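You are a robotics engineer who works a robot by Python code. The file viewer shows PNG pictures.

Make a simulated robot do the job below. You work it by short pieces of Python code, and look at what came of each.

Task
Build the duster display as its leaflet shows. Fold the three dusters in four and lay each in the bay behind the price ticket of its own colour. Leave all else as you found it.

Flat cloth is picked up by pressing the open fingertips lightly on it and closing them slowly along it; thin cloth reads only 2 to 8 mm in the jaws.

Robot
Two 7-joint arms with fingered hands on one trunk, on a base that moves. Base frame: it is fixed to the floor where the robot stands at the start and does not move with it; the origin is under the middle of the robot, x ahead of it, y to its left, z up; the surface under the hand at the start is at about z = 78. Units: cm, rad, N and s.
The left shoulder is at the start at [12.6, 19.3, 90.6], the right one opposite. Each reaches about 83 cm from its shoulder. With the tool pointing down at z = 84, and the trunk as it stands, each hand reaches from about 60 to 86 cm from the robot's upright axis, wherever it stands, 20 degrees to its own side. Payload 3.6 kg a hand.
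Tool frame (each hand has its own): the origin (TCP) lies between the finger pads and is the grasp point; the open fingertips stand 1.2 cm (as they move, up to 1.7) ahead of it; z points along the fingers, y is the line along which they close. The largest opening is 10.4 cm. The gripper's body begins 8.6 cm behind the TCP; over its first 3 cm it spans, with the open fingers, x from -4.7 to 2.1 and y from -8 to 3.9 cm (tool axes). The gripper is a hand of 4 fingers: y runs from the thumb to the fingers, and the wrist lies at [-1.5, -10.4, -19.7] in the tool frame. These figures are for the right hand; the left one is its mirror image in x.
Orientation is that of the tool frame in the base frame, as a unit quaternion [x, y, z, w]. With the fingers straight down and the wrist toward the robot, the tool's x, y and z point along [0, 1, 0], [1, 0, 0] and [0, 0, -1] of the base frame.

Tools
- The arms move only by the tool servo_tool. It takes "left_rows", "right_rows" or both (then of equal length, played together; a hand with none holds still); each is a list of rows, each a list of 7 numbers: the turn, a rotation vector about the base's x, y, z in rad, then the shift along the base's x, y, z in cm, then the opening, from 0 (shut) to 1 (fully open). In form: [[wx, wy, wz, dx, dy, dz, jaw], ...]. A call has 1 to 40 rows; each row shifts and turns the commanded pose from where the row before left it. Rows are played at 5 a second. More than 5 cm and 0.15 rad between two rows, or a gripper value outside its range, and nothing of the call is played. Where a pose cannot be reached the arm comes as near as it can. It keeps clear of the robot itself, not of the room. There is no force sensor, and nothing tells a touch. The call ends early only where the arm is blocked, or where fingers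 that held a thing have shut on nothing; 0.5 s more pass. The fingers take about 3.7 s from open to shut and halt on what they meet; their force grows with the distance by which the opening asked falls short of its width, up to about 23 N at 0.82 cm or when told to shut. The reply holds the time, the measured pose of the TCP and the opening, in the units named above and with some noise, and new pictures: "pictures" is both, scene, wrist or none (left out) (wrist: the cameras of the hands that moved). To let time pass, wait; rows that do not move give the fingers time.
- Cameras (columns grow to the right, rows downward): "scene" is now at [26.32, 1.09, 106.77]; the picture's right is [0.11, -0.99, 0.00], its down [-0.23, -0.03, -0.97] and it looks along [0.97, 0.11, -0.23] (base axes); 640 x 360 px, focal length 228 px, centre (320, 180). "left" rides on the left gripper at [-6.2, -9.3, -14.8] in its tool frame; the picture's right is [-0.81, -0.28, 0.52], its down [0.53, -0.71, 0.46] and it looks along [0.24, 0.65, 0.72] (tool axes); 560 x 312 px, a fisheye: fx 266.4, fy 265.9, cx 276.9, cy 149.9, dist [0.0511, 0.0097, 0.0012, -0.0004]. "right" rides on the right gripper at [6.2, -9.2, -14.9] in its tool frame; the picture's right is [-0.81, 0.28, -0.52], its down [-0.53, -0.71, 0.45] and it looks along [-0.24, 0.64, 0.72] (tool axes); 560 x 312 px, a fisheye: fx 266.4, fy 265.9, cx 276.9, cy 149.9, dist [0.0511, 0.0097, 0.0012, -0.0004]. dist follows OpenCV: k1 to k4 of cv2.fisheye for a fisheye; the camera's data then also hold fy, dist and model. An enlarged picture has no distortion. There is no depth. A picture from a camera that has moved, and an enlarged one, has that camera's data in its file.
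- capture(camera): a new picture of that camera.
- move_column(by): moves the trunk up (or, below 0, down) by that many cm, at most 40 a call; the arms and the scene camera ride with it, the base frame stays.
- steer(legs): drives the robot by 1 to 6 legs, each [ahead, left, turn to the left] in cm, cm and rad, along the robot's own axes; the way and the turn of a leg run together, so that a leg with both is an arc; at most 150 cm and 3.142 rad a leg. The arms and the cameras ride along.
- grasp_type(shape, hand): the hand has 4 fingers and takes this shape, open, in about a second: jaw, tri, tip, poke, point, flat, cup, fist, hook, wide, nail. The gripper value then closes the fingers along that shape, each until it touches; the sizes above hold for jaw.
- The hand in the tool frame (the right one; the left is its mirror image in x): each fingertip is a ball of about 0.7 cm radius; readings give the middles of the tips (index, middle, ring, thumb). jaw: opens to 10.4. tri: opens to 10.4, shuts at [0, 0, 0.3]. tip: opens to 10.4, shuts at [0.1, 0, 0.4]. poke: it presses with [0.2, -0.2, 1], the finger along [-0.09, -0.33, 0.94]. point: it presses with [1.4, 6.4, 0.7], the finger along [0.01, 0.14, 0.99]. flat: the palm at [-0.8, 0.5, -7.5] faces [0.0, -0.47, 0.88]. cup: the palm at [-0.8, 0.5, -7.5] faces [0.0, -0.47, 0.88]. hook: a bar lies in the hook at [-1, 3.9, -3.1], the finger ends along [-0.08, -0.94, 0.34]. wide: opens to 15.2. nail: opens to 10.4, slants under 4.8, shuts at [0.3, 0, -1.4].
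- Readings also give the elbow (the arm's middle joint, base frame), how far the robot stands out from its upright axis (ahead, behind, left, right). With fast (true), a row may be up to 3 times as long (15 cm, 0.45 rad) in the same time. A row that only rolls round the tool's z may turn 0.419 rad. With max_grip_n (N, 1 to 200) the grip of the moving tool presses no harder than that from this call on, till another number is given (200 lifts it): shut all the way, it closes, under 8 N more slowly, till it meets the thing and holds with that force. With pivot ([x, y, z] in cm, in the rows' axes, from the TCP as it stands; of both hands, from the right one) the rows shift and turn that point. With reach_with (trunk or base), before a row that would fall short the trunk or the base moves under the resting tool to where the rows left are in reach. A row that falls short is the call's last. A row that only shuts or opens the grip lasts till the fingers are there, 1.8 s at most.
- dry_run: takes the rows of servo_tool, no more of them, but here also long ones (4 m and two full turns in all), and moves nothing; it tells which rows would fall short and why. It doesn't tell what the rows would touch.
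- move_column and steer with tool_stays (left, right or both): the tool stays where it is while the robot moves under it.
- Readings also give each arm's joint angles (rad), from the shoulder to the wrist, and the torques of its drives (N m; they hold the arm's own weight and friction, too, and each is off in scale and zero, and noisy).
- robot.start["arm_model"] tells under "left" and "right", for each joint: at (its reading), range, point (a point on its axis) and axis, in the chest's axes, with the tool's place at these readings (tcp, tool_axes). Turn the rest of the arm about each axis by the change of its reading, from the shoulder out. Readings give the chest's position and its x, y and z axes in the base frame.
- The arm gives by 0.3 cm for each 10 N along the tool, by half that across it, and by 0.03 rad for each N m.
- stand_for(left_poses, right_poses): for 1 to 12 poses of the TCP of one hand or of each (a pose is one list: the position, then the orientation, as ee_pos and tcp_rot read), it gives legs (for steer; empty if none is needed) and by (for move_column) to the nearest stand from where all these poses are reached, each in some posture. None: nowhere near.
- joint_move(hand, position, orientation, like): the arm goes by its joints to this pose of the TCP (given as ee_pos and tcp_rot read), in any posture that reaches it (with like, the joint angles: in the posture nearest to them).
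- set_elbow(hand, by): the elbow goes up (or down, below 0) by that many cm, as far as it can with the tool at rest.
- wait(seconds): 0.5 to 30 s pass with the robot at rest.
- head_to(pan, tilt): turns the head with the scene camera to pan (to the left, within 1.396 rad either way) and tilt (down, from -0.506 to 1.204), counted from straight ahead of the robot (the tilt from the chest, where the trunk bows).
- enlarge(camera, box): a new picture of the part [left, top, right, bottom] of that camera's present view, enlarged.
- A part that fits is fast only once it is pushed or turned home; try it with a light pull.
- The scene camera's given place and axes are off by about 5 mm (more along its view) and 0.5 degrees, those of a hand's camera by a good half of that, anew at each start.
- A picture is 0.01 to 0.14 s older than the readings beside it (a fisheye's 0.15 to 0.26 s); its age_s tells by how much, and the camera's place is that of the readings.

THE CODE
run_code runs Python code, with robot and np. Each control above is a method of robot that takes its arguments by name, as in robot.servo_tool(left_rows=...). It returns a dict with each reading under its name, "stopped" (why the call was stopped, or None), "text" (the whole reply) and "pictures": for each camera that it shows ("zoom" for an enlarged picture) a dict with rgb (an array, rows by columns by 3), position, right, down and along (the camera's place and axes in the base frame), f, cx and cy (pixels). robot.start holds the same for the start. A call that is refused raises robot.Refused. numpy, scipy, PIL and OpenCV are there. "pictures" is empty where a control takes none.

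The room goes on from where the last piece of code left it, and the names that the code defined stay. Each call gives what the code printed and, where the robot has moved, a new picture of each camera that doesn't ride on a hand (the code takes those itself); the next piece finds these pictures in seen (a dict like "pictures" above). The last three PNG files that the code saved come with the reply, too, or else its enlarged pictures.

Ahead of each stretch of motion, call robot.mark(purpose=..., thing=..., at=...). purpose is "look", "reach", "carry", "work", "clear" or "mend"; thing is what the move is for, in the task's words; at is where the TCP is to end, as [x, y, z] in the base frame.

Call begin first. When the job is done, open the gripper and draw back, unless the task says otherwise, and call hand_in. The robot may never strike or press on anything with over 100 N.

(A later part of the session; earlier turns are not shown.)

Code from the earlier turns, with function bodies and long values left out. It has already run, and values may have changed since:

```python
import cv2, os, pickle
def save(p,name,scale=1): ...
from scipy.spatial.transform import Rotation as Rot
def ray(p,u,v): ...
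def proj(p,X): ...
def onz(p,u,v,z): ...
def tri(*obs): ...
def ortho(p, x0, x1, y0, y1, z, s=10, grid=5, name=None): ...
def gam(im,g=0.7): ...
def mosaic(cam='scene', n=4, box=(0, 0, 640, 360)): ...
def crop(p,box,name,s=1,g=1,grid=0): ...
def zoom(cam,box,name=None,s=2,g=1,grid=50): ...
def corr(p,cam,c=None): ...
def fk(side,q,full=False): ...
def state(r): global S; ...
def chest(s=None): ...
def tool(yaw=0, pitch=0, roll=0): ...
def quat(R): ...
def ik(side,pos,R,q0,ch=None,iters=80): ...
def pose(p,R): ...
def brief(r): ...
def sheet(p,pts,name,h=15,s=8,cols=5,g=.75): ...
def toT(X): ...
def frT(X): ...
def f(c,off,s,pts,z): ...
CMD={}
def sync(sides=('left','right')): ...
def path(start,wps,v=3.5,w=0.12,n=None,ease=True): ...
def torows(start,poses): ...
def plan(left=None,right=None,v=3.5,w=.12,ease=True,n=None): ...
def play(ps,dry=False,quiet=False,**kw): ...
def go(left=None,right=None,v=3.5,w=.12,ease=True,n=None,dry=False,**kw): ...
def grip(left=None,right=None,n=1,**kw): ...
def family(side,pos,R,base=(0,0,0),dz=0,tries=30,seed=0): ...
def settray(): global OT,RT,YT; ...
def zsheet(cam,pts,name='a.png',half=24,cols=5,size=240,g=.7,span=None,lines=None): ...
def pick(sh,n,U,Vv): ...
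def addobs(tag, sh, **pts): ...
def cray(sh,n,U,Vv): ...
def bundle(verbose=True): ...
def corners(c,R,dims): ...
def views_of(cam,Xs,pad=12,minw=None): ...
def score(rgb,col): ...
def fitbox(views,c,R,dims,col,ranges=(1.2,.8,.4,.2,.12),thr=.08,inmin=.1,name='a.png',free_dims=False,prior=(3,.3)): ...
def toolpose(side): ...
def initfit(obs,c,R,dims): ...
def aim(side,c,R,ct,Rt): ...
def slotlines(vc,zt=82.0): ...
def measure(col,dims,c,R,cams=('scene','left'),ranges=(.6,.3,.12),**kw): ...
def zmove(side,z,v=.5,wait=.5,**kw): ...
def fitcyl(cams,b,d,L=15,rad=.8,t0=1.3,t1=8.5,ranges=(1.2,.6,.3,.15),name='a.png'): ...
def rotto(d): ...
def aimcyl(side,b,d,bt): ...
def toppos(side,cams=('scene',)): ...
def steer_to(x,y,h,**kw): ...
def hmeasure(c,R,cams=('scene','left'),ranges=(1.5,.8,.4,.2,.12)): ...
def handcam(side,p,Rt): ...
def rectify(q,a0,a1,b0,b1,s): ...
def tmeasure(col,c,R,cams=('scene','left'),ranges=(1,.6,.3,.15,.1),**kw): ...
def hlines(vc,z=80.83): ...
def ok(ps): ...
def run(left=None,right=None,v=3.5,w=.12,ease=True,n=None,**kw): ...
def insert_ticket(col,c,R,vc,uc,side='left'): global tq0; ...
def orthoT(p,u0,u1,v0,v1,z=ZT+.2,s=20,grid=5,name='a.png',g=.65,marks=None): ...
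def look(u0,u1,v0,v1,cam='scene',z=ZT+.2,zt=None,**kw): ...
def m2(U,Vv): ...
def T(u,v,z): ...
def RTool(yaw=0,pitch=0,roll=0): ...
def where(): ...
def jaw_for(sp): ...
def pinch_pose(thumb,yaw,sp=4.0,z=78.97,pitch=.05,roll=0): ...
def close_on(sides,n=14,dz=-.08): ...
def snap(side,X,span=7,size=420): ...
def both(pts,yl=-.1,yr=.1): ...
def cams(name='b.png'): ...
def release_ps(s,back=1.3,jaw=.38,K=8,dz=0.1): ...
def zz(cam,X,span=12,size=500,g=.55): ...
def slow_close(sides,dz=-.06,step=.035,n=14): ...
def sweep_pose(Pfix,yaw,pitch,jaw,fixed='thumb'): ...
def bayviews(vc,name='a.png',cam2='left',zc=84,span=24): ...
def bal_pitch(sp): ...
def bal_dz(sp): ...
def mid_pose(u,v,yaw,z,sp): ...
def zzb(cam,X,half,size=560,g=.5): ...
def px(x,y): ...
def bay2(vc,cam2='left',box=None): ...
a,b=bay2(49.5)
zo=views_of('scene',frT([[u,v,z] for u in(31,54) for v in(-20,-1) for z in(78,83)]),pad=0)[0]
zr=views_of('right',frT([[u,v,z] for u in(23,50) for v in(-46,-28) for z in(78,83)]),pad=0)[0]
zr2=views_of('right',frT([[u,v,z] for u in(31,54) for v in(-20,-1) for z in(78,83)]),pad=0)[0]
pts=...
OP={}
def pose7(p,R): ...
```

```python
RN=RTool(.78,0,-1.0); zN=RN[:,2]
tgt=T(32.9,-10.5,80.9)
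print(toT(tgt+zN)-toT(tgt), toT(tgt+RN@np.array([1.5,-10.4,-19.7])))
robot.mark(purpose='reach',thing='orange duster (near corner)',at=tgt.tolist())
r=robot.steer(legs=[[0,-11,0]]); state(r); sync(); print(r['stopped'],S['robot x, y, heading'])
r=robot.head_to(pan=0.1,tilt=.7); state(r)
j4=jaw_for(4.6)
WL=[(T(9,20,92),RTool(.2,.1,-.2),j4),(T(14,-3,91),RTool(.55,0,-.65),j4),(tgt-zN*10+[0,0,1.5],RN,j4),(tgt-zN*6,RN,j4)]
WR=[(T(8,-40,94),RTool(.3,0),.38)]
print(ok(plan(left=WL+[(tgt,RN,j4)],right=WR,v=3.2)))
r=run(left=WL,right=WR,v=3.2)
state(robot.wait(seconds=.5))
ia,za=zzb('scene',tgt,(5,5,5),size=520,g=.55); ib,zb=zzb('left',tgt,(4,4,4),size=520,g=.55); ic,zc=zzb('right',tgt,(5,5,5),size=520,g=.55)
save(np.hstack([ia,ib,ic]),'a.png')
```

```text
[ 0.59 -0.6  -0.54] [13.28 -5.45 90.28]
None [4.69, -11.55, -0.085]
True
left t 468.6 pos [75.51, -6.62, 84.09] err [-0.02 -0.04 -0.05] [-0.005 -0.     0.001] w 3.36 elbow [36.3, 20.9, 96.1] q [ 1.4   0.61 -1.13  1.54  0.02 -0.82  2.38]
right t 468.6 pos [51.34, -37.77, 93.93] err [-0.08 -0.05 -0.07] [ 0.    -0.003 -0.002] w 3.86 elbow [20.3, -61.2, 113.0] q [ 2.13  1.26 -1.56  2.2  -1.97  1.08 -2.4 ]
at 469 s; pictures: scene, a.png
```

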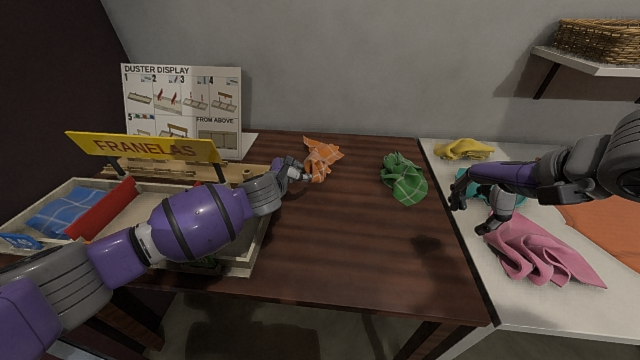

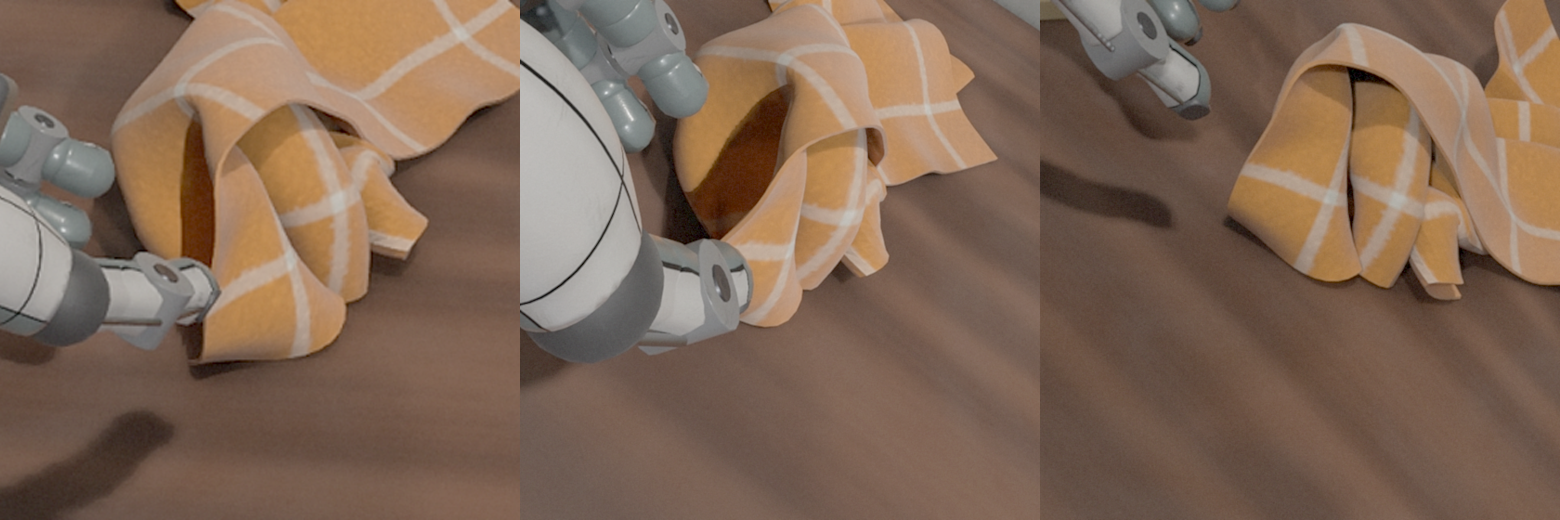

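```python
tgt=T(32.1,-10.5,80.7)
robot.mark(purpose='reach',thing='orange duster (near corner)',at=tgt.tolist())
r=run(left=[(tgt-zN*3,RN,jaw_for(4.2)),(tgt,RN,jaw_for(4.0))],v=1.3,quiet=True)
state(robot.wait(seconds=.5))
row1=np.hstack([zzb(c,tgt,(4,4,4),size=480,g=.55)[0] for c in('scene','left','right')])
r=play({'left':[(tgt+RN[:,1]*.1*k,RN,jaw_for(4.0)*(1-k/5)) for k in range(1,6)]+[(tgt+RN[:,1]*.5,RN,0)]*2},max_grip_n=9)
print(S['left_fingertips'])
row2=np.hstack([zzb(c,tgt,(4,4,4),size=480,g=.55)[0] for c in('scene','left','right')])
save(np.vstack([row1,row2]),'a.png')
```

```text
left t 474.9 pos [78.31, -10.04, 80.73] err [-0.03  0.03  0.03] [-0.004 -0.001 -0.001] w 0.81 elbow [38.0, 15.8, 94.9] q [ 1.42  0.44 -1.15  1.27 -0.05 -0.72  2.41]
[[-0.85, 0.94, 0.34], [0.88, 0.8, 0.21], [2.44, -0.52, -6.47], [-0.1, -0.42, 0.23]]
at 475 s; pictures: scene, a.png
```

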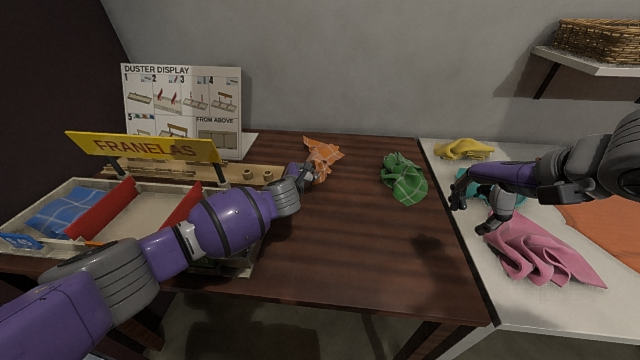

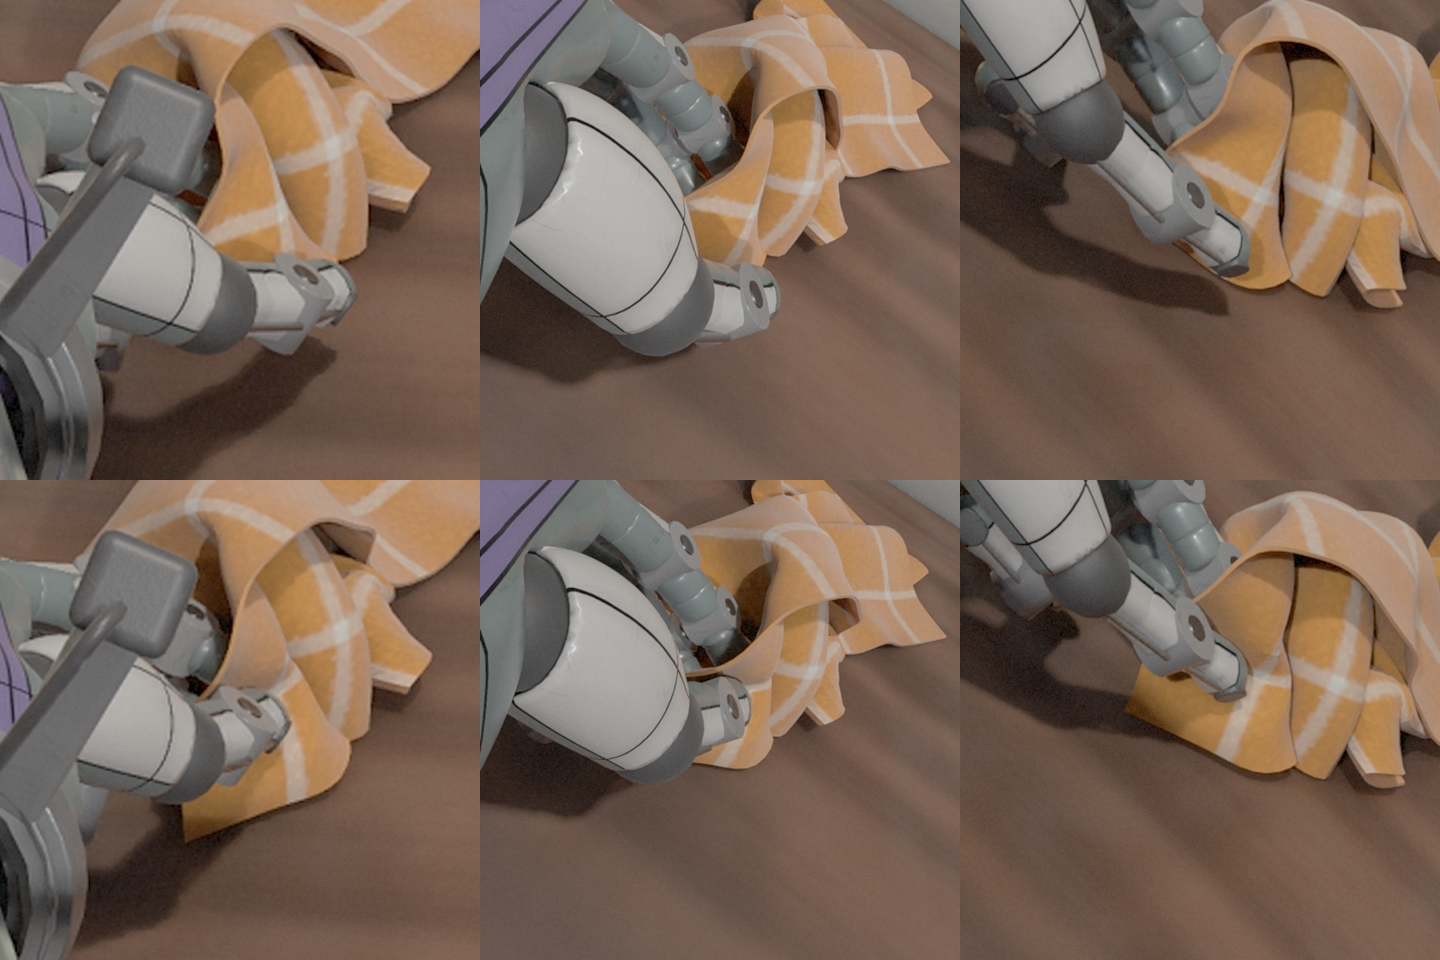

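```python
robot.mark(purpose='work',thing='orange duster (open it out)',at=T(8,-13,87).tolist())
WL=[(T(30,-10.5,85),RTool(.78,0,-.8)),(T(21,-11.5,88),RTool(.75,0,-.35)),(T(8,-13,87),RTool(.7,-.05,0))]
r=run(left=WL,v=2.4,max_grip_n=9)
state(robot.wait(seconds=.5))
cams()
q=look(5,58,-34,4,name='c.png',s=16,z=78.4)
```

```text
left t 478.4 pos [53.65, -10.73, 86.99] err [-0.08  0.09 -0.01] [-0.     0.003 -0.   ] w 0.81 elbow [43.6, 13.9, 106.1] q [ 1.88  0.4  -1.5   1.95  0.86 -1.98  2.11]
at 479 s; pictures: scene, b.png, c.png
```

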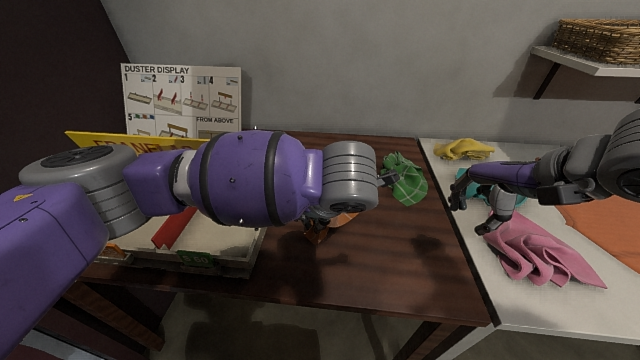

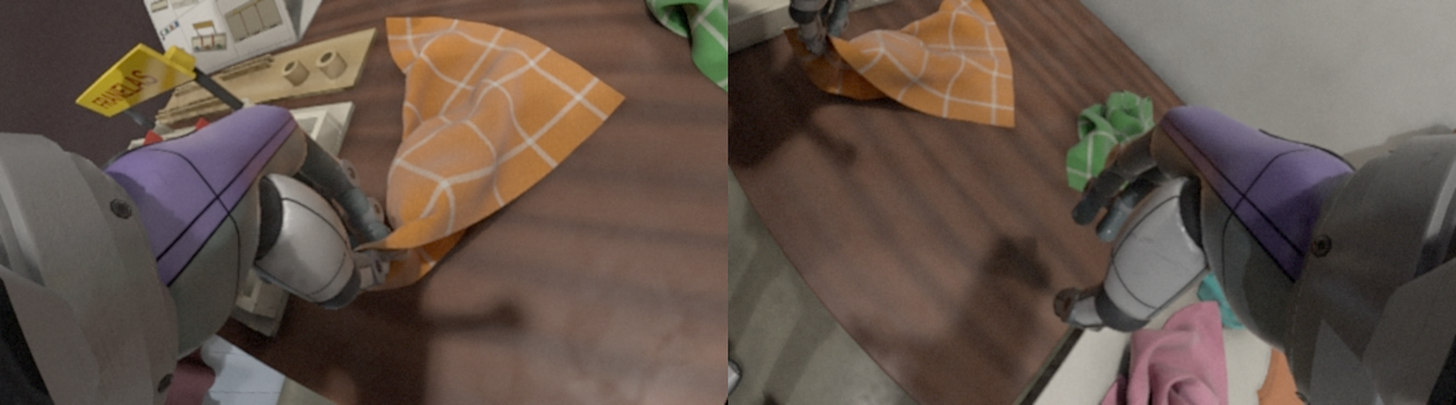

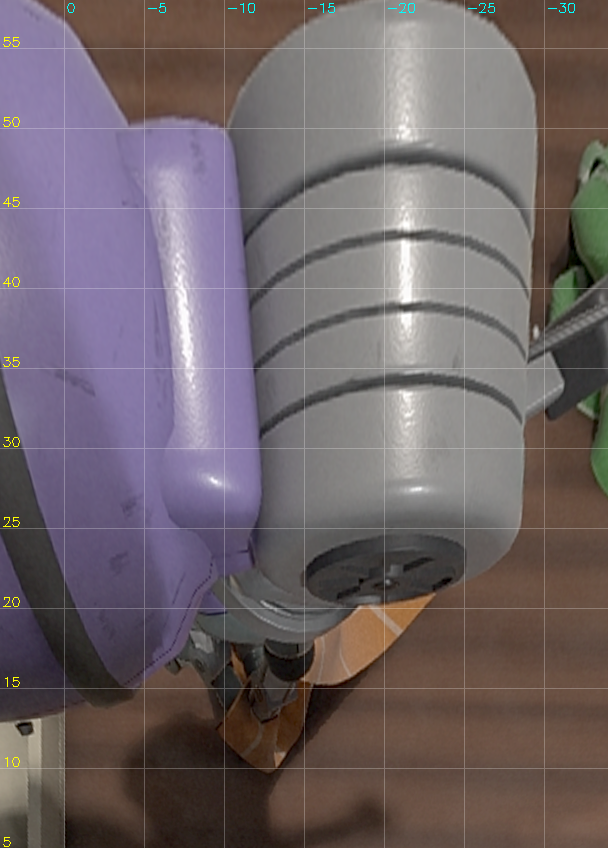

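```python
def ortho2(u0,u1,v0,v1,cams=('left','right'),s=16,name='a.png',z=78.2,g=.6,marks=None):
    ims=[]
    for c in cams:
        X=frT([[a,b,z] for a in(u0,(u0+u1)/2,u1) for b in(v0,(v0+v1)/2,v1)])
        vw=views_of(c,X,pad=3)
        if vw: ims.append(orthoT(vw[0],u0,u1,v0,v1,z,s=s,name=None,g=g,marks=marks))
    save(np.hstack(ims),name)
ortho2(8,52,-34,2,s=18)
```

```text
at 479 s; pictures: a.png
```

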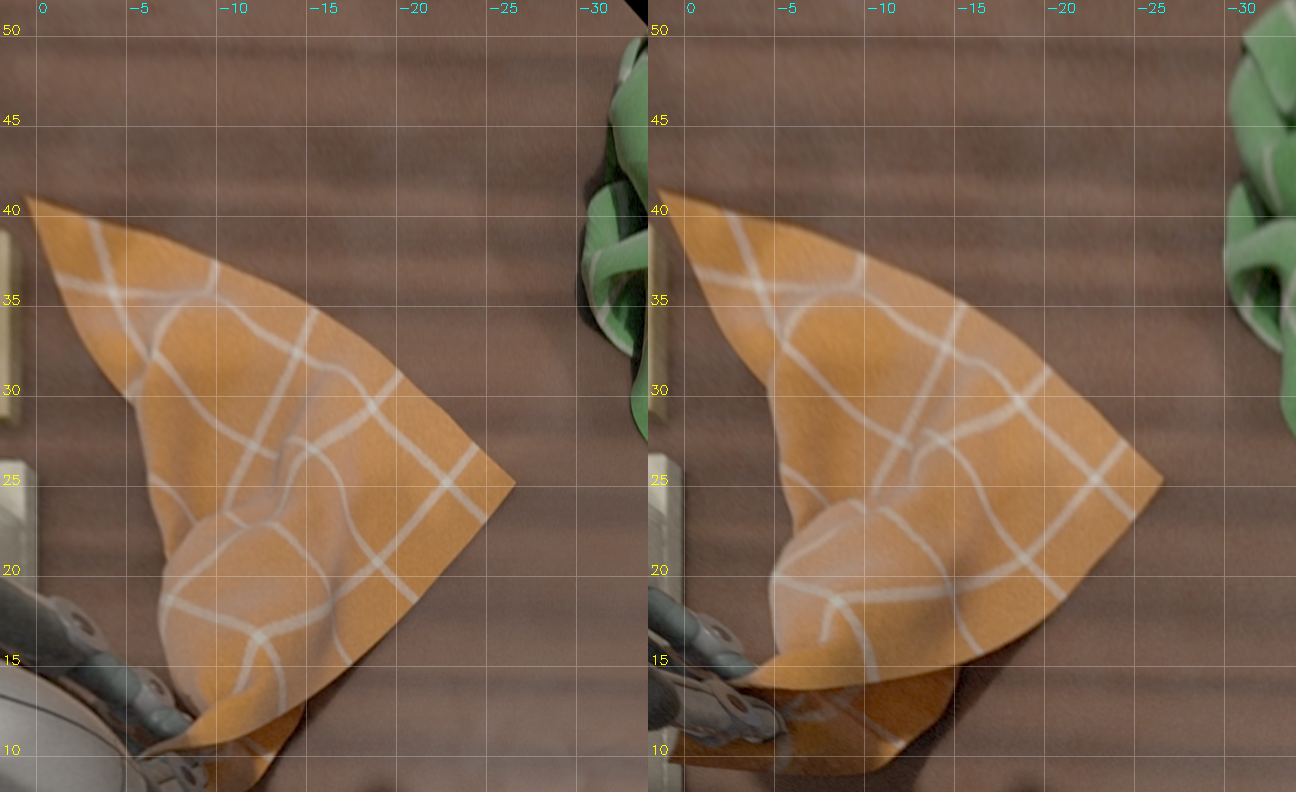

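```python
def mid_close(side,u,v,yaw,z,sp0,sp1=1.35,step=.36,rep=2,n=12,hold=2):
    ps=[]
    for sp in np.arange(sp0-step,sp1+1e-6,-step): ps+=[mid_pose(u,v,yaw,z,sp)]*rep
    ps+=[mid_pose(u,v,yaw,z,sp1)]*hold
    r=play({side:ps},max_grip_n=n); print(S[side+'_fingertips']); return r
uF,vF,yF=26.15,-23.0,.8
robot.mark(purpose='reach',thing='orange duster (second corner)',at=T(uF,vF,79.1).tolist())
j=jaw_for(5.7)
r=run(right=[(T(20,-30,88),RTool(.65,0),j),mid_pose(uF-.3,vF-.3,yF,82.5,5.7),mid_pose(uF,vF,yF,79.7,5.7)],v=2.8,quiet=True)
r=run(right=[mid_pose(uF,vF,yF,79.08,5.7)],v=.3)
print(S['right_fingertips'])
save(np.hstack([zz(c,T(uF,vF,78.5),10) for c in('scene','left','right')]),'a.png')
```

```text
DRY RUN: right hand would fall short: row 10, 11, 12 (row 10: joint 7 at its end (1 is at the shoulder); short by 2.4 cm and 0.035 rad; another posture of the arm reaches the last pose; with reach_with the robot looks for a place from which the rows are in reach)
right fingertips at the last pose, as now bent (base frame): [[72.4, -19.9, 79.3], [73.5, -21.3, 79.3], [71.9, -24.8, 85.1], [68.9, -24.2, 79.3]]
Traceback (most recent call last):
  File "code161", line 9, in <module>
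    r=run(right=[(T(20,-30,88),RTool(.65,0),j),mid_pose(uF-.3,vF-.3,yF,82.5,5.7),mid_pose(uF,vF,yF,79.7,5.7)],v=2.8,quiet=True)
  File "code80", line 11, in run
    if not ok(ps): raise RuntimeError('not reachable')
                   ^^^^^^^^^^^^^^^^^^^^^^^^^^^^^^^^^^^
RuntimeError: not reachable
at 479 s; pictures: scene
```

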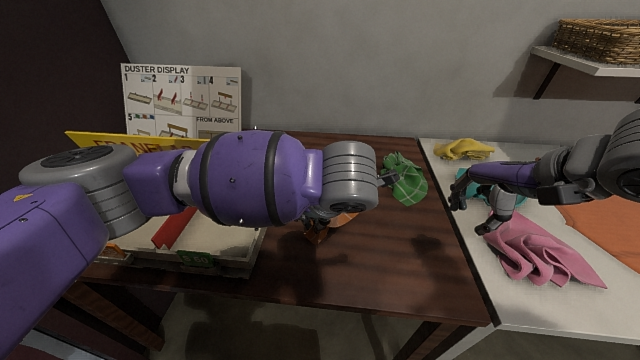

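```python
p_,R_,_=mid_pose(uF,vF,.8,79.1,5.7)
for o in family('right',p_,R_,tries=25): print(o)
for yw in(.3,.5,.65):
    ps=plan(right=[(T(20,-30,88),RTool(yw*.8,0),j),mid_pose(uF-.3,vF-.3,yw,82.5,5.7),mid_pose(uF,vF,yw,79.1,5.7)],v=2.8); print(yw,ok(ps))
```

```text
0.3 True
0.5 True
0.65 True
at 479 s; pictures: scene
```

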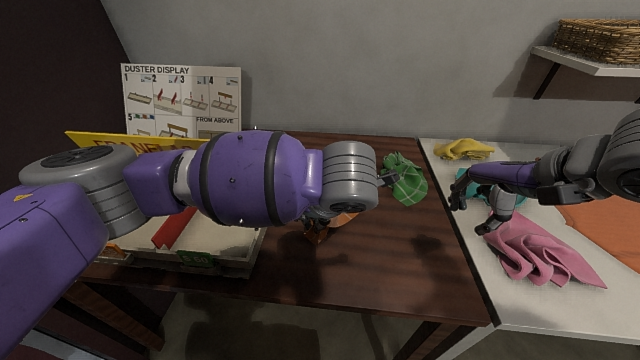

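```python
uF,vF,yF=26.05,-22.95,.65
robot.mark(purpose='reach',thing='orange duster (second corner)',at=T(uF,vF,79.1).tolist())
r=run(right=[(T(20,-30,88),RTool(.52,0),j),mid_pose(uF-.3,vF-.3,yF,82.5,5.7),mid_pose(uF,vF,yF,79.7,5.7)],v=2.8,quiet=True)
r=run(right=[mid_pose(uF,vF,yF,79.08,5.7)],v=.3)
print(S['right_fingertips'])
save(np.hstack([zz(c,T(uF,vF,78.5),10) for c in('left','right')]),'a.png')
```

```text
right t 483.1 pos [70.82, -22.35, 79.29] err [-0.05 -0.07  0.2 ] [-0.003  0.001 -0.001] w 4.34 elbow [38.6, -43.9, 106.1] q [ 1.9   0.42 -1.66  1.13 -1.76  0.67 -3.  ]
[[0.91, 2.98, 0.41], [-0.85, 2.86, 0.41], [-2.5, -0.72, -5.45], [0.04, -2.88, 0.31]]
at 483 s; pictures: scene, a.png
```

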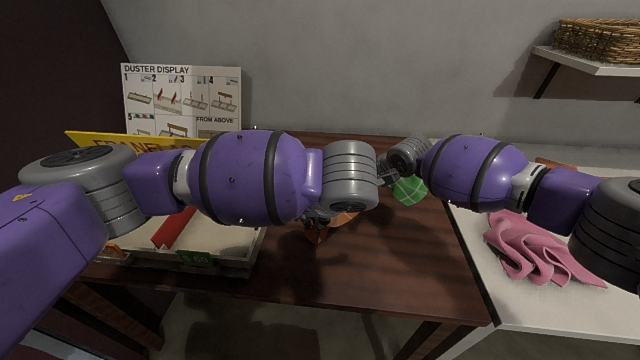

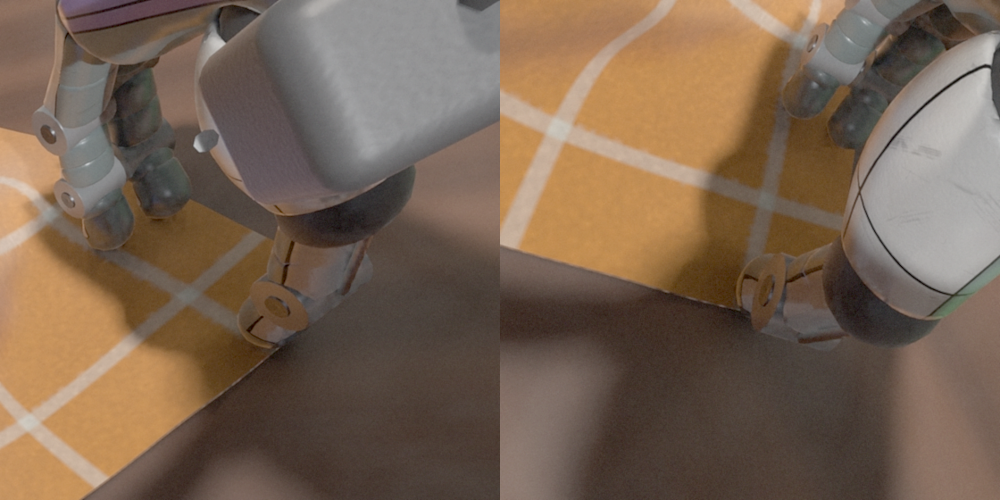

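```python
robot.mark(purpose='work',thing='orange duster (pinch second corner)',at=T(uF,vF,79.15).tolist())
r=mid_close('right',uF,vF,yF,79.15,5.7,n=10)
save(np.hstack([zz(c,T(uF,vF,78.5),10) for c in('left','right')]),'a.png')
```

```text
right t 488.4 pos [70.88, -22.28, 79.15] err [ 0.01 -0.    0.1 ] [ 0.001 -0.003  0.   ] w 0.56 elbow [38.2, -44.4, 105.8] q [ 1.89  0.44 -1.66  1.16 -1.79  0.62 -2.98]
[[0.95, 0.9, 0.27], [-0.95, 0.56, 0.22], [-2.54, -0.27, -6.46], [0.07, -0.32, 0.11]]
at 488 s; pictures: scene, a.png
```

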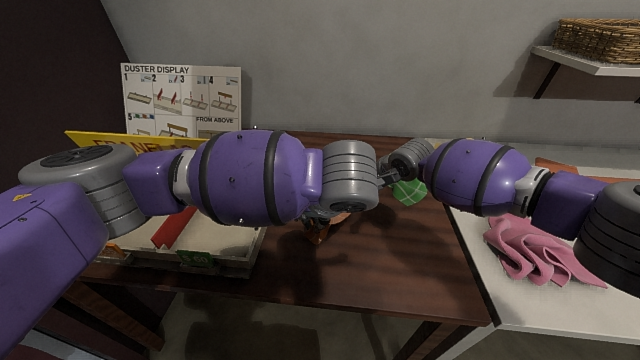

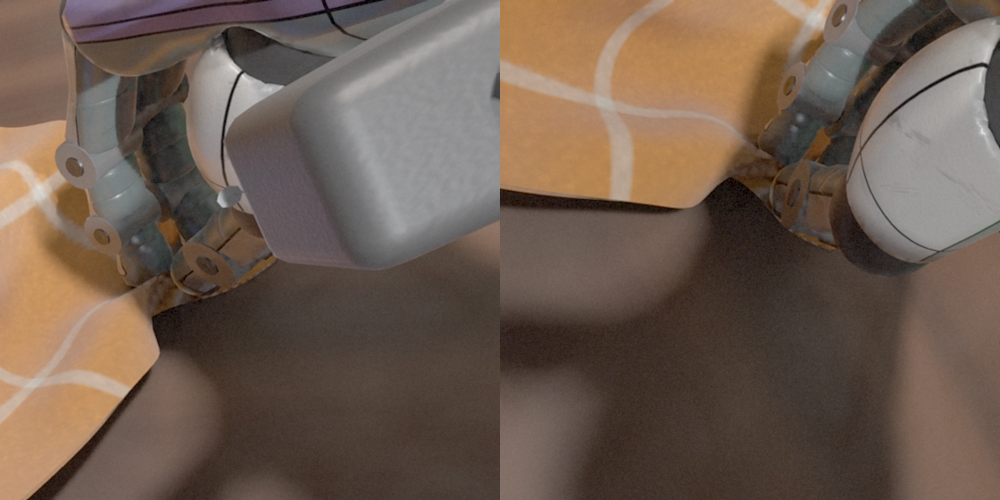

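```python
from scipy.interpolate import PchipInterpolator
from scipy.spatial.transform import RotationSpline, Slerp
def plan2(L,Rr,v=2.5,w=.12):
    W={'left':[CMD['left']]+[(x[0],x[1],x[2] if len(x)>2 else None) for x in L],'right':[CMD['right']]+[(x[0],x[1],x[2] if len(x)>2 else None) for x in Rr]}
    n=len(W['left']); seg=[]
    for i in range(n-1):
        seg.append(max(max(np.linalg.norm(W[s][i+1][0]-W[s][i][0])/v,np.linalg.norm(Rot.from_matrix(W[s][i+1][1]@W[s][i][1].T).as_rotvec())/w) for s in W))
    t=np.r_[0,np.cumsum(np.maximum(seg,.3))]; N=int(np.ceil(t[-1]))+2
    vel=np.ones(N); vel[0]=vel[-1]=.35; vel[1]=vel[-2]=.75
    tt=np.cumsum(vel)/vel.sum()*t[-1]; tt[-1]=t[-1]; tt=np.minimum(tt,t[-1])
    out={}
    for s in W:
        js=[]; 
        for x in W[s]: js.append(x[2] if x[2] is not None else js[-1])
        P=PchipInterpolator(t,np.array([x[0] for x in W[s]]))(tt); Rs=Slerp(t,Rot.from_matrix(np.array([x[1] for x in W[s]])))(tt).as_matrix(); J=np.interp(tt,t,js)
        out[s]=[(P[k],Rs[k],float(J[k])) for k in range(N)]
    return out
def run2(L,Rr,v=2.5,w=.12,**kw):
    ps=plan2(L,Rr,v,w); d=[np.linalg.norm(a[0]-b[0]) for a,b in zip(ps['left'],ps['right'])]; print('apart',np.round([min(d),max(d),d[-1]],1))
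    if not ok(ps): raise RuntimeError('not reachable')
    return play(ps,**kw)
robot.mark(purpose='work',thing='orange duster (hang it by two corners)',at=T(-8.5,-20,98).tolist())
L=[(T(8,-13,89),RTool(.68,-.05)),(T(6,-11,96),RTool(.45,-.1)),(T(0,-9.5,102),RTool(.15,-.25)),(T(-8.5,-8.8,99),RTool(-.1,-.45))]
Rr=[(T(25.7,-23.2,82.5),RTool(.62,0)),(T(21,-26.5,92),RTool(.5,-.1)),(T(7,-31,102),RTool(.3,-.25)),(T(-8.5,-32,99),RTool(.1,-.45))]
r=run2(L,Rr,v=2.6,max_grip_n=10)
state(robot.wait(seconds=.7))
cams()
```

```text
apart [21.2 23.2 23.2]
left t 493.1 pos [37.59, -5.19, 98.95] err [-0.06  0.03 -0.05] [-0.     0.001 -0.   ] w 0.48 elbow [38.7, 25.2, 118.1] q [ 2.32  0.8  -1.43  2.41  1.69 -1.64  1.52]
right t 493.1 pos [35.6, -28.41, 98.97] err [-0.07 -0.08 -0.03] [ 0.002 -0.001  0.001] w 0.56 elbow [26.4, -57.6, 119.5] q [ 2.47  1.   -1.59  2.46 -1.42  1.56 -1.78]
at 494 s; pictures: scene, b.png
```

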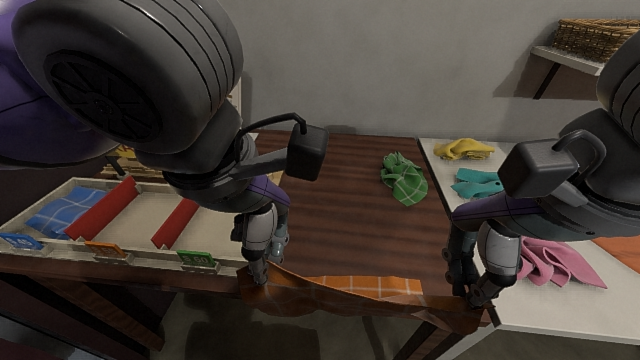

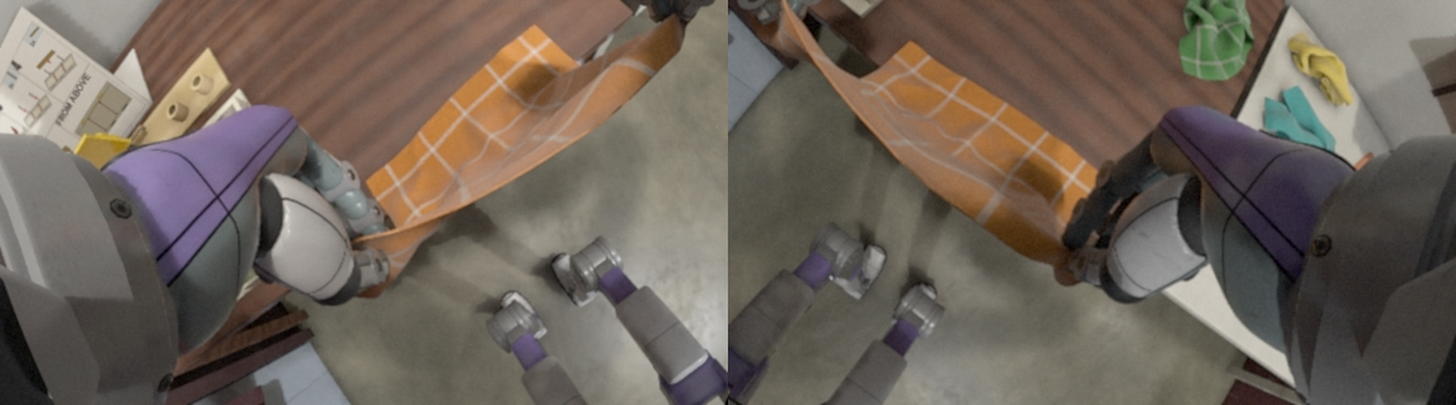

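```python
robot.mark(purpose='work',thing='orange duster (spread it flat)',at=T(26,-19,84).tolist())
pts=[(-7.5,106,-.42),(-5.5,101.5,-.4),(3,96,-.28),(13,90.5,-.08),(25,84,.1)]
dl=[(0,1.5),(0,1.8),(.8,1.5),(1.6,.8),(2,0)]
vl_=[-8.6,-8.5,-8.2,-8,-7.8]
L=[(T(u+d[0],v_,z+d[1]),RTool(-.1,p)) for (u,z,p),d,v_ in zip(pts,dl,vl_)]
Rr=[(T(u,v_-23.1,z),RTool(.1,p)) for (u,z,p),v_ in zip(pts,vl_)]
r=run2(L[:2],Rr[:2],v=2.0,max_grip_n=10)
state(robot.wait(seconds=.5))
cams('a.png')
```

```text
apart [23.1 23.2 23.2]
left t 496.7 pos [40.59, -5.17, 103.27] err [-0.08  0.01 -0.03] [-0.001  0.005  0.001] w 0.48 elbow [38.3, 25.1, 119.8] q [ 2.39  0.79 -1.38  2.29  1.74 -1.7   1.42]
right t 496.7 pos [38.62, -28.3, 101.43] err [-0.07 -0.11 -0.07] [ 0.    -0.002  0.002] w 0.56 elbow [27.0, -57.0, 120.4] q [ 2.5   0.96 -1.56  2.36 -1.42  1.58 -1.84]
at 498 s; pictures: scene, a.png
```

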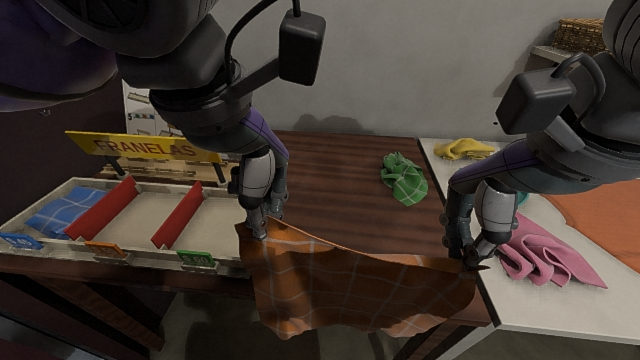

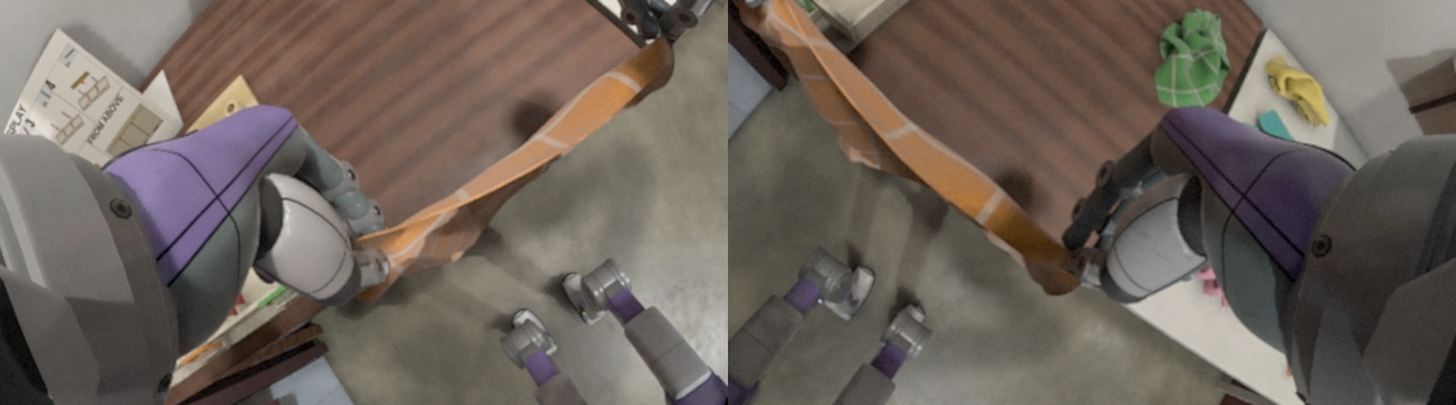

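```python
r=run2(L[2:],Rr[2:],v=2.3,max_grip_n=10)
state(robot.wait(seconds=.5)); where()
cams()
q=look(-6,32,-42,2,name='c.png',s=22,z=78.2)
```

```text
apart [23.2 23.2 23.2]
left t 502.6 pos [73.08, -7.2, 83.99] err [-0.03  0.06 -0.01] [ 0.003  0.005 -0.001] w 0.48 elbow [42.6, 18.1, 107.8] q [ 1.94  0.54 -1.63  1.4   0.82 -0.93  1.03]
right t 502.6 pos [69.12, -30.17, 83.94] err [-0.02 -0.06 -0.06] [ 0.001  0.002 -0.   ] w 0.59 elbow [35.6, -50.1, 109.9] q [ 2.03  0.64 -1.77  1.53 -2.31  0.88 -2.01]
left [26.96 -7.75 84.  ] w 0.48 elbow [ -5.57  14.86 107.8 ]
right [ 24.98 -30.98  83.95] w 0.59 elbow [ -6.7  -53.69 109.9 ]
at 503 s; pictures: scene, b.png, c.png
```

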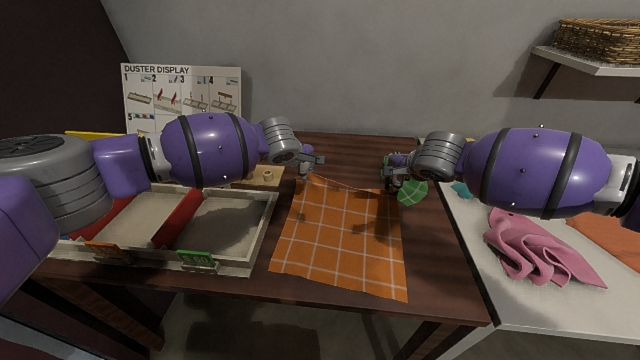

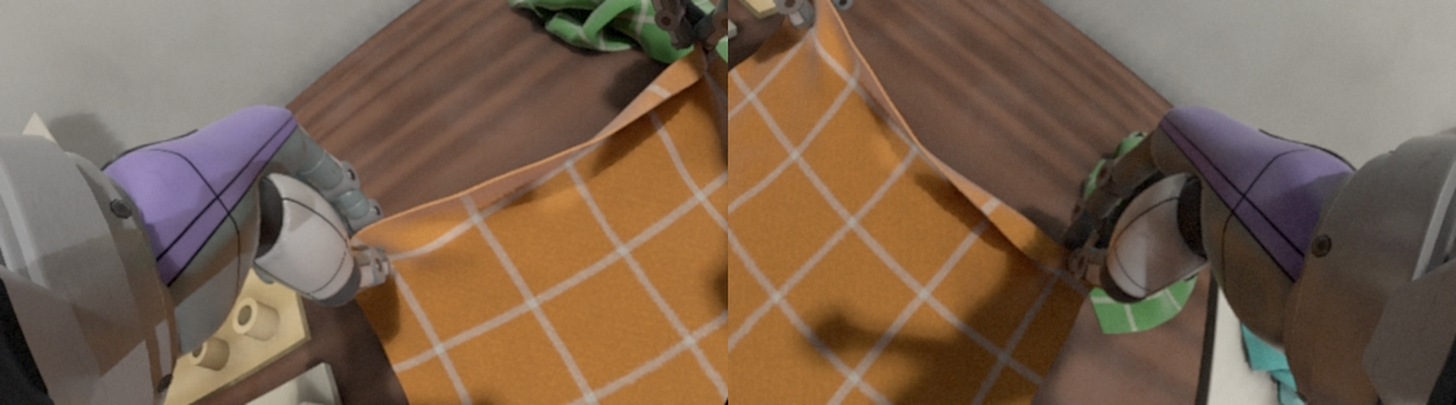

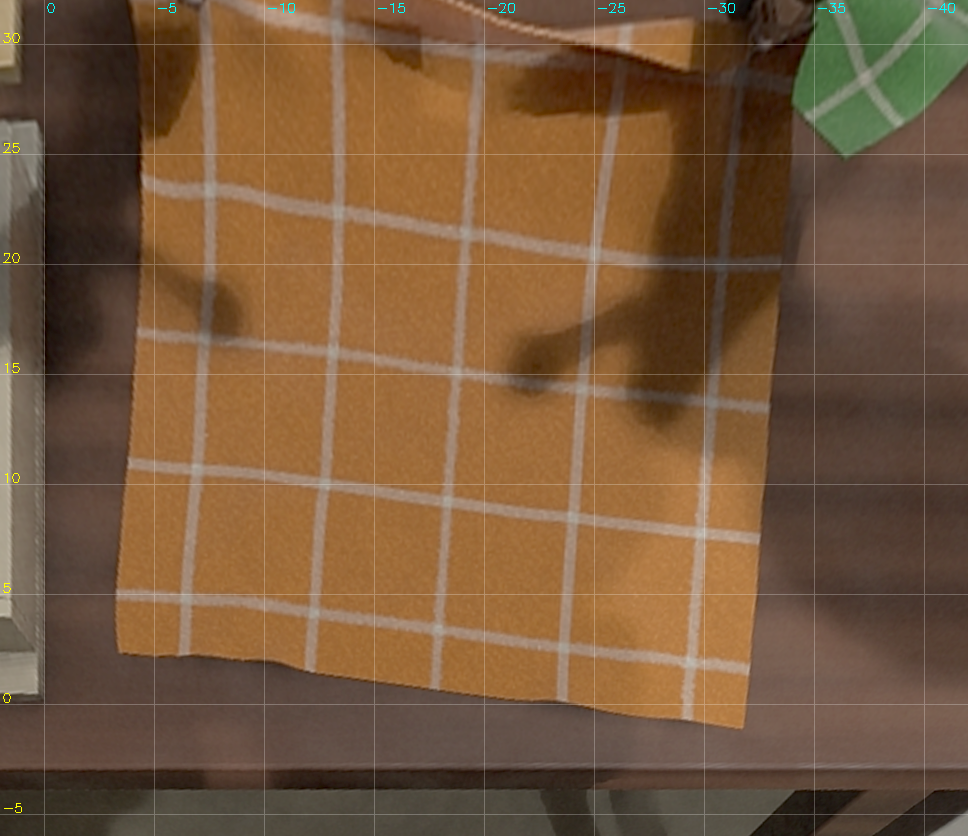

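```python
rows=[]
for s in('left','right'):
    X=np.array(S[s+'_ee_pos'])
    rows.append(np.hstack([zzb(c,X,(3.5,3.5,3),size=460,g=.5)[0] for c in('scene','left','right')]))
save(np.vstack(rows),'a.png')
```

```text
at 503 s; pictures: a.png
```

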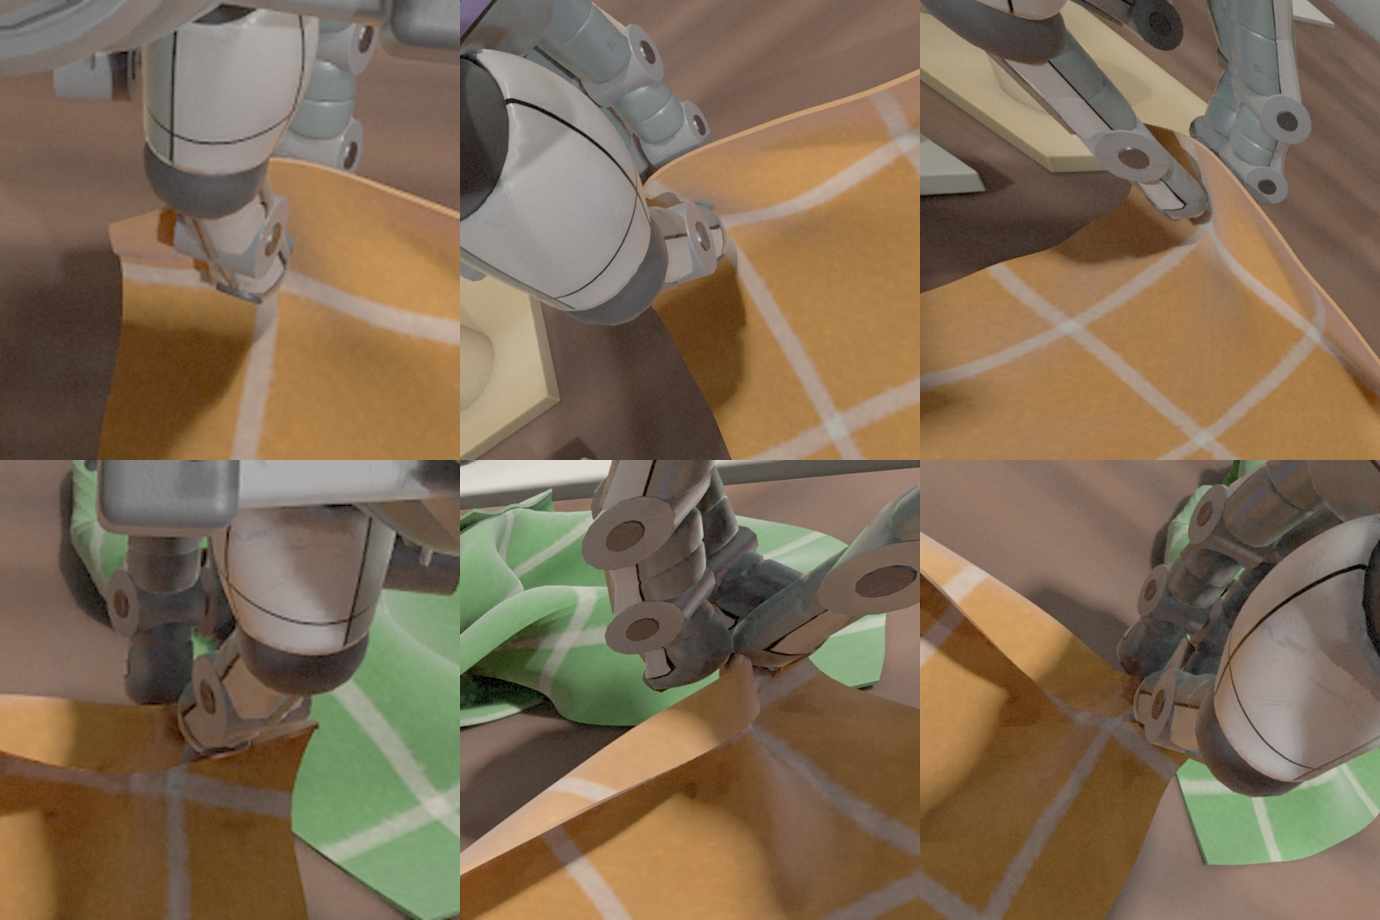

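```python
robot.mark(purpose='work',thing='orange duster (first fold)',at=T(3,-18,80.5).tolist())
L=[(T(18,-7.3,87),RTool(-.12,.12)),(T(9.5,-6.7,85),RTool(-.15,.2)),(T(5,-6.4,81.0),RTool(-.18,.3))]
Rr=[(T(15,-30.3,87.8),RTool(.03,.05)),(T(6.2,-29.7,85.3),RTool(-.03,-.03)),(T(1.4,-29.3,81.0),RTool(-.08,-.1))]
r=run2(L,Rr,v=1.8,max_grip_n=10)
state(robot.wait(seconds=.5)); where()
cams()
q=look(-5,24,-40,2,name='c.png',s=24,z=78.4)
```

```text
apart [23.2 23.2 23.2]
left t 507.1 pos [51.27, -3.91, 80.99] err [-0.04  0.07 -0.01] [-0.003  0.003  0.004] w 0.48 elbow [33.5, 29.6, 103.8] q [ 1.68  0.98 -1.76  2.37  0.03 -1.23  1.57]
right t 507.1 pos [45.71, -26.58, 80.89] err [-0.05 -0.09 -0.11] [-0.004 -0.002 -0.001] w 0.59 elbow [31.8, -54.2, 108.6] q [ 1.97  0.82 -1.86  2.33 -2.47  1.43 -1.4 ]
left [ 4.97 -6.35 80.99] w 0.48 elbow [-15.62  25.54 103.8 ]
right [  1.39 -29.4   80.91] w 0.59 elbow [-10.14 -58.1  108.6 ]
at 511 s; pictures: scene, b.png, c.png
```

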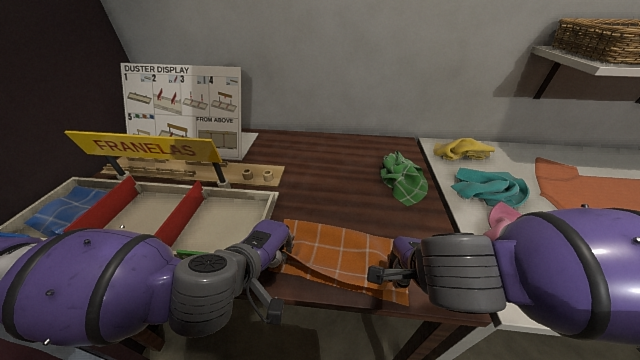

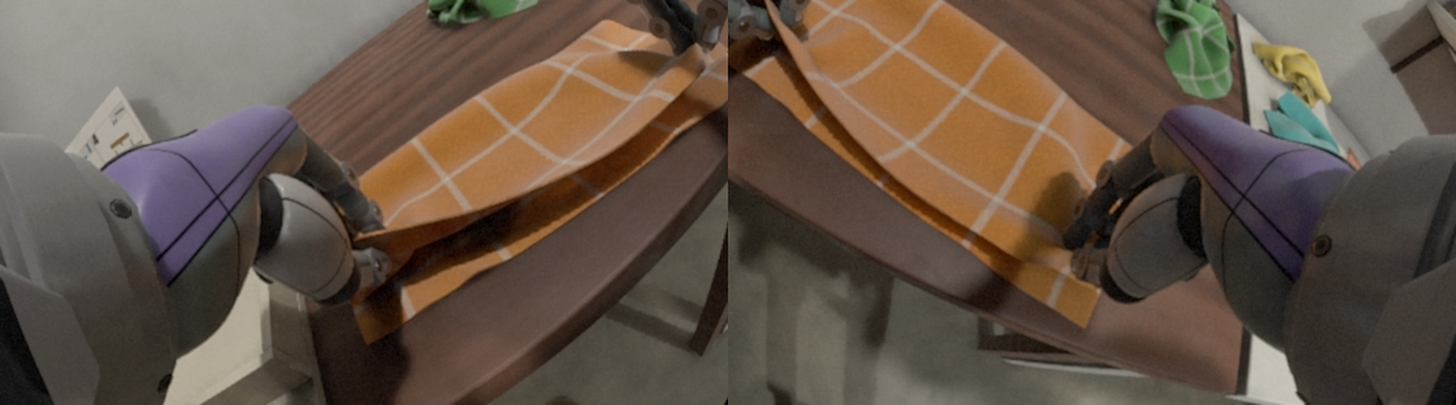

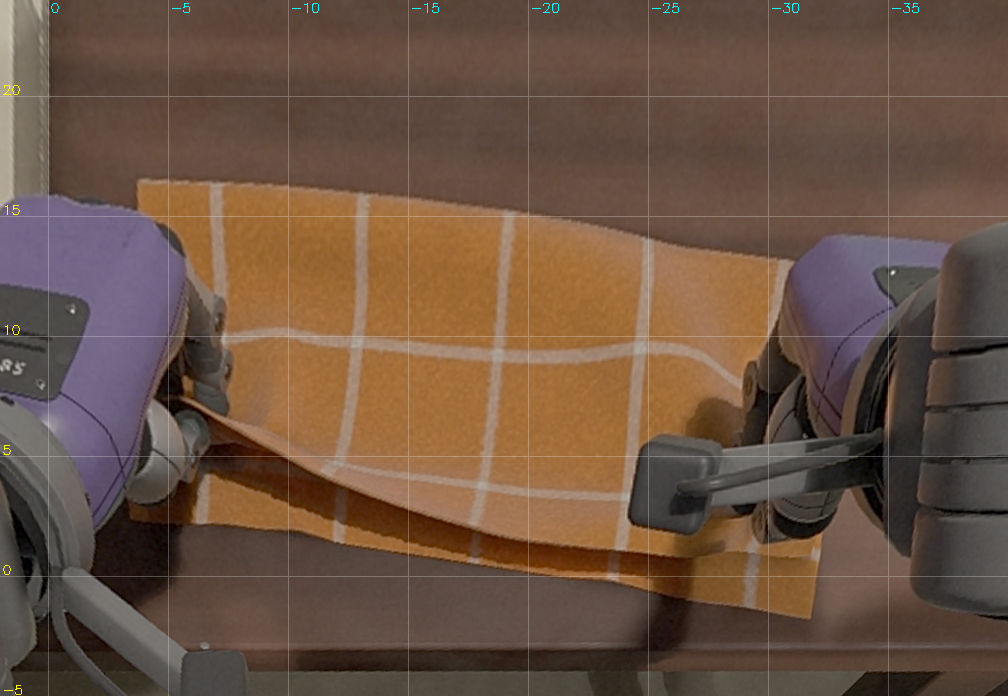

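```python
robot.mark(purpose='clear',thing='orange duster',at=T(2,-18,87).tolist())
jo=jaw_for(4.8)
L=[(T(4.8,-6.3,80.3),RTool(-.18,.3),0),(T(4.4,-6.3,80.3),RTool(-.18,.25),.12),(T(2.4,-6.0,80.4),RTool(-.18,.15),jo),(T(1.6,-6.0,82.5),RTool(-.22,.1),jo+.05),(T(3,-7,87),RTool(-.5,.05),.5)]
Rr=[(T(1.0,-29.3,80.1),RTool(-.08,-.1),0),(T(.7,-29.3,80.1),RTool(-.08,-.1),.12),(T(-1,-29.2,80.3),RTool(-.08,-.1),jo),(T(-1.6,-29.4,82.5),RTool(-.05,-.1),jo+.05),(T(1,-35,89),RTool(0,-.05),.42)]
r=run2(L[:3],Rr[:3],v=.55,max_grip_n=10,quiet=True)
r=run2(L[3:],Rr[3:],v=2.2,max_grip_n=10)
state(robot.wait(seconds=.5))
cams()
q=look(-5,24,-40,2,name='c.png',s=24,z=78.4)
```

```text
apart [23.2 23.4 23.4]
apart [23.5 28.1 28.1]
left t 515.7 pos [49.24, -4.45, 87.02] err [-0.03 -0.04  0.02] [-0.002  0.003  0.   ] w 5.1 elbow [33.7, 31.0, 110.4] q [ 2.    1.05 -1.72  2.38  0.77 -1.02  1.05]
right t 515.7 pos [44.85, -32.23, 88.93] err [-0.03 -0.09 -0.07] [ 0.002 -0.003  0.002] w 4.17 elbow [24.5, -59.5, 113.1] q [ 2.17  1.12 -1.8   2.48 -2.29  1.35 -1.66]
at 516 s; pictures: scene, b.png, c.png
```

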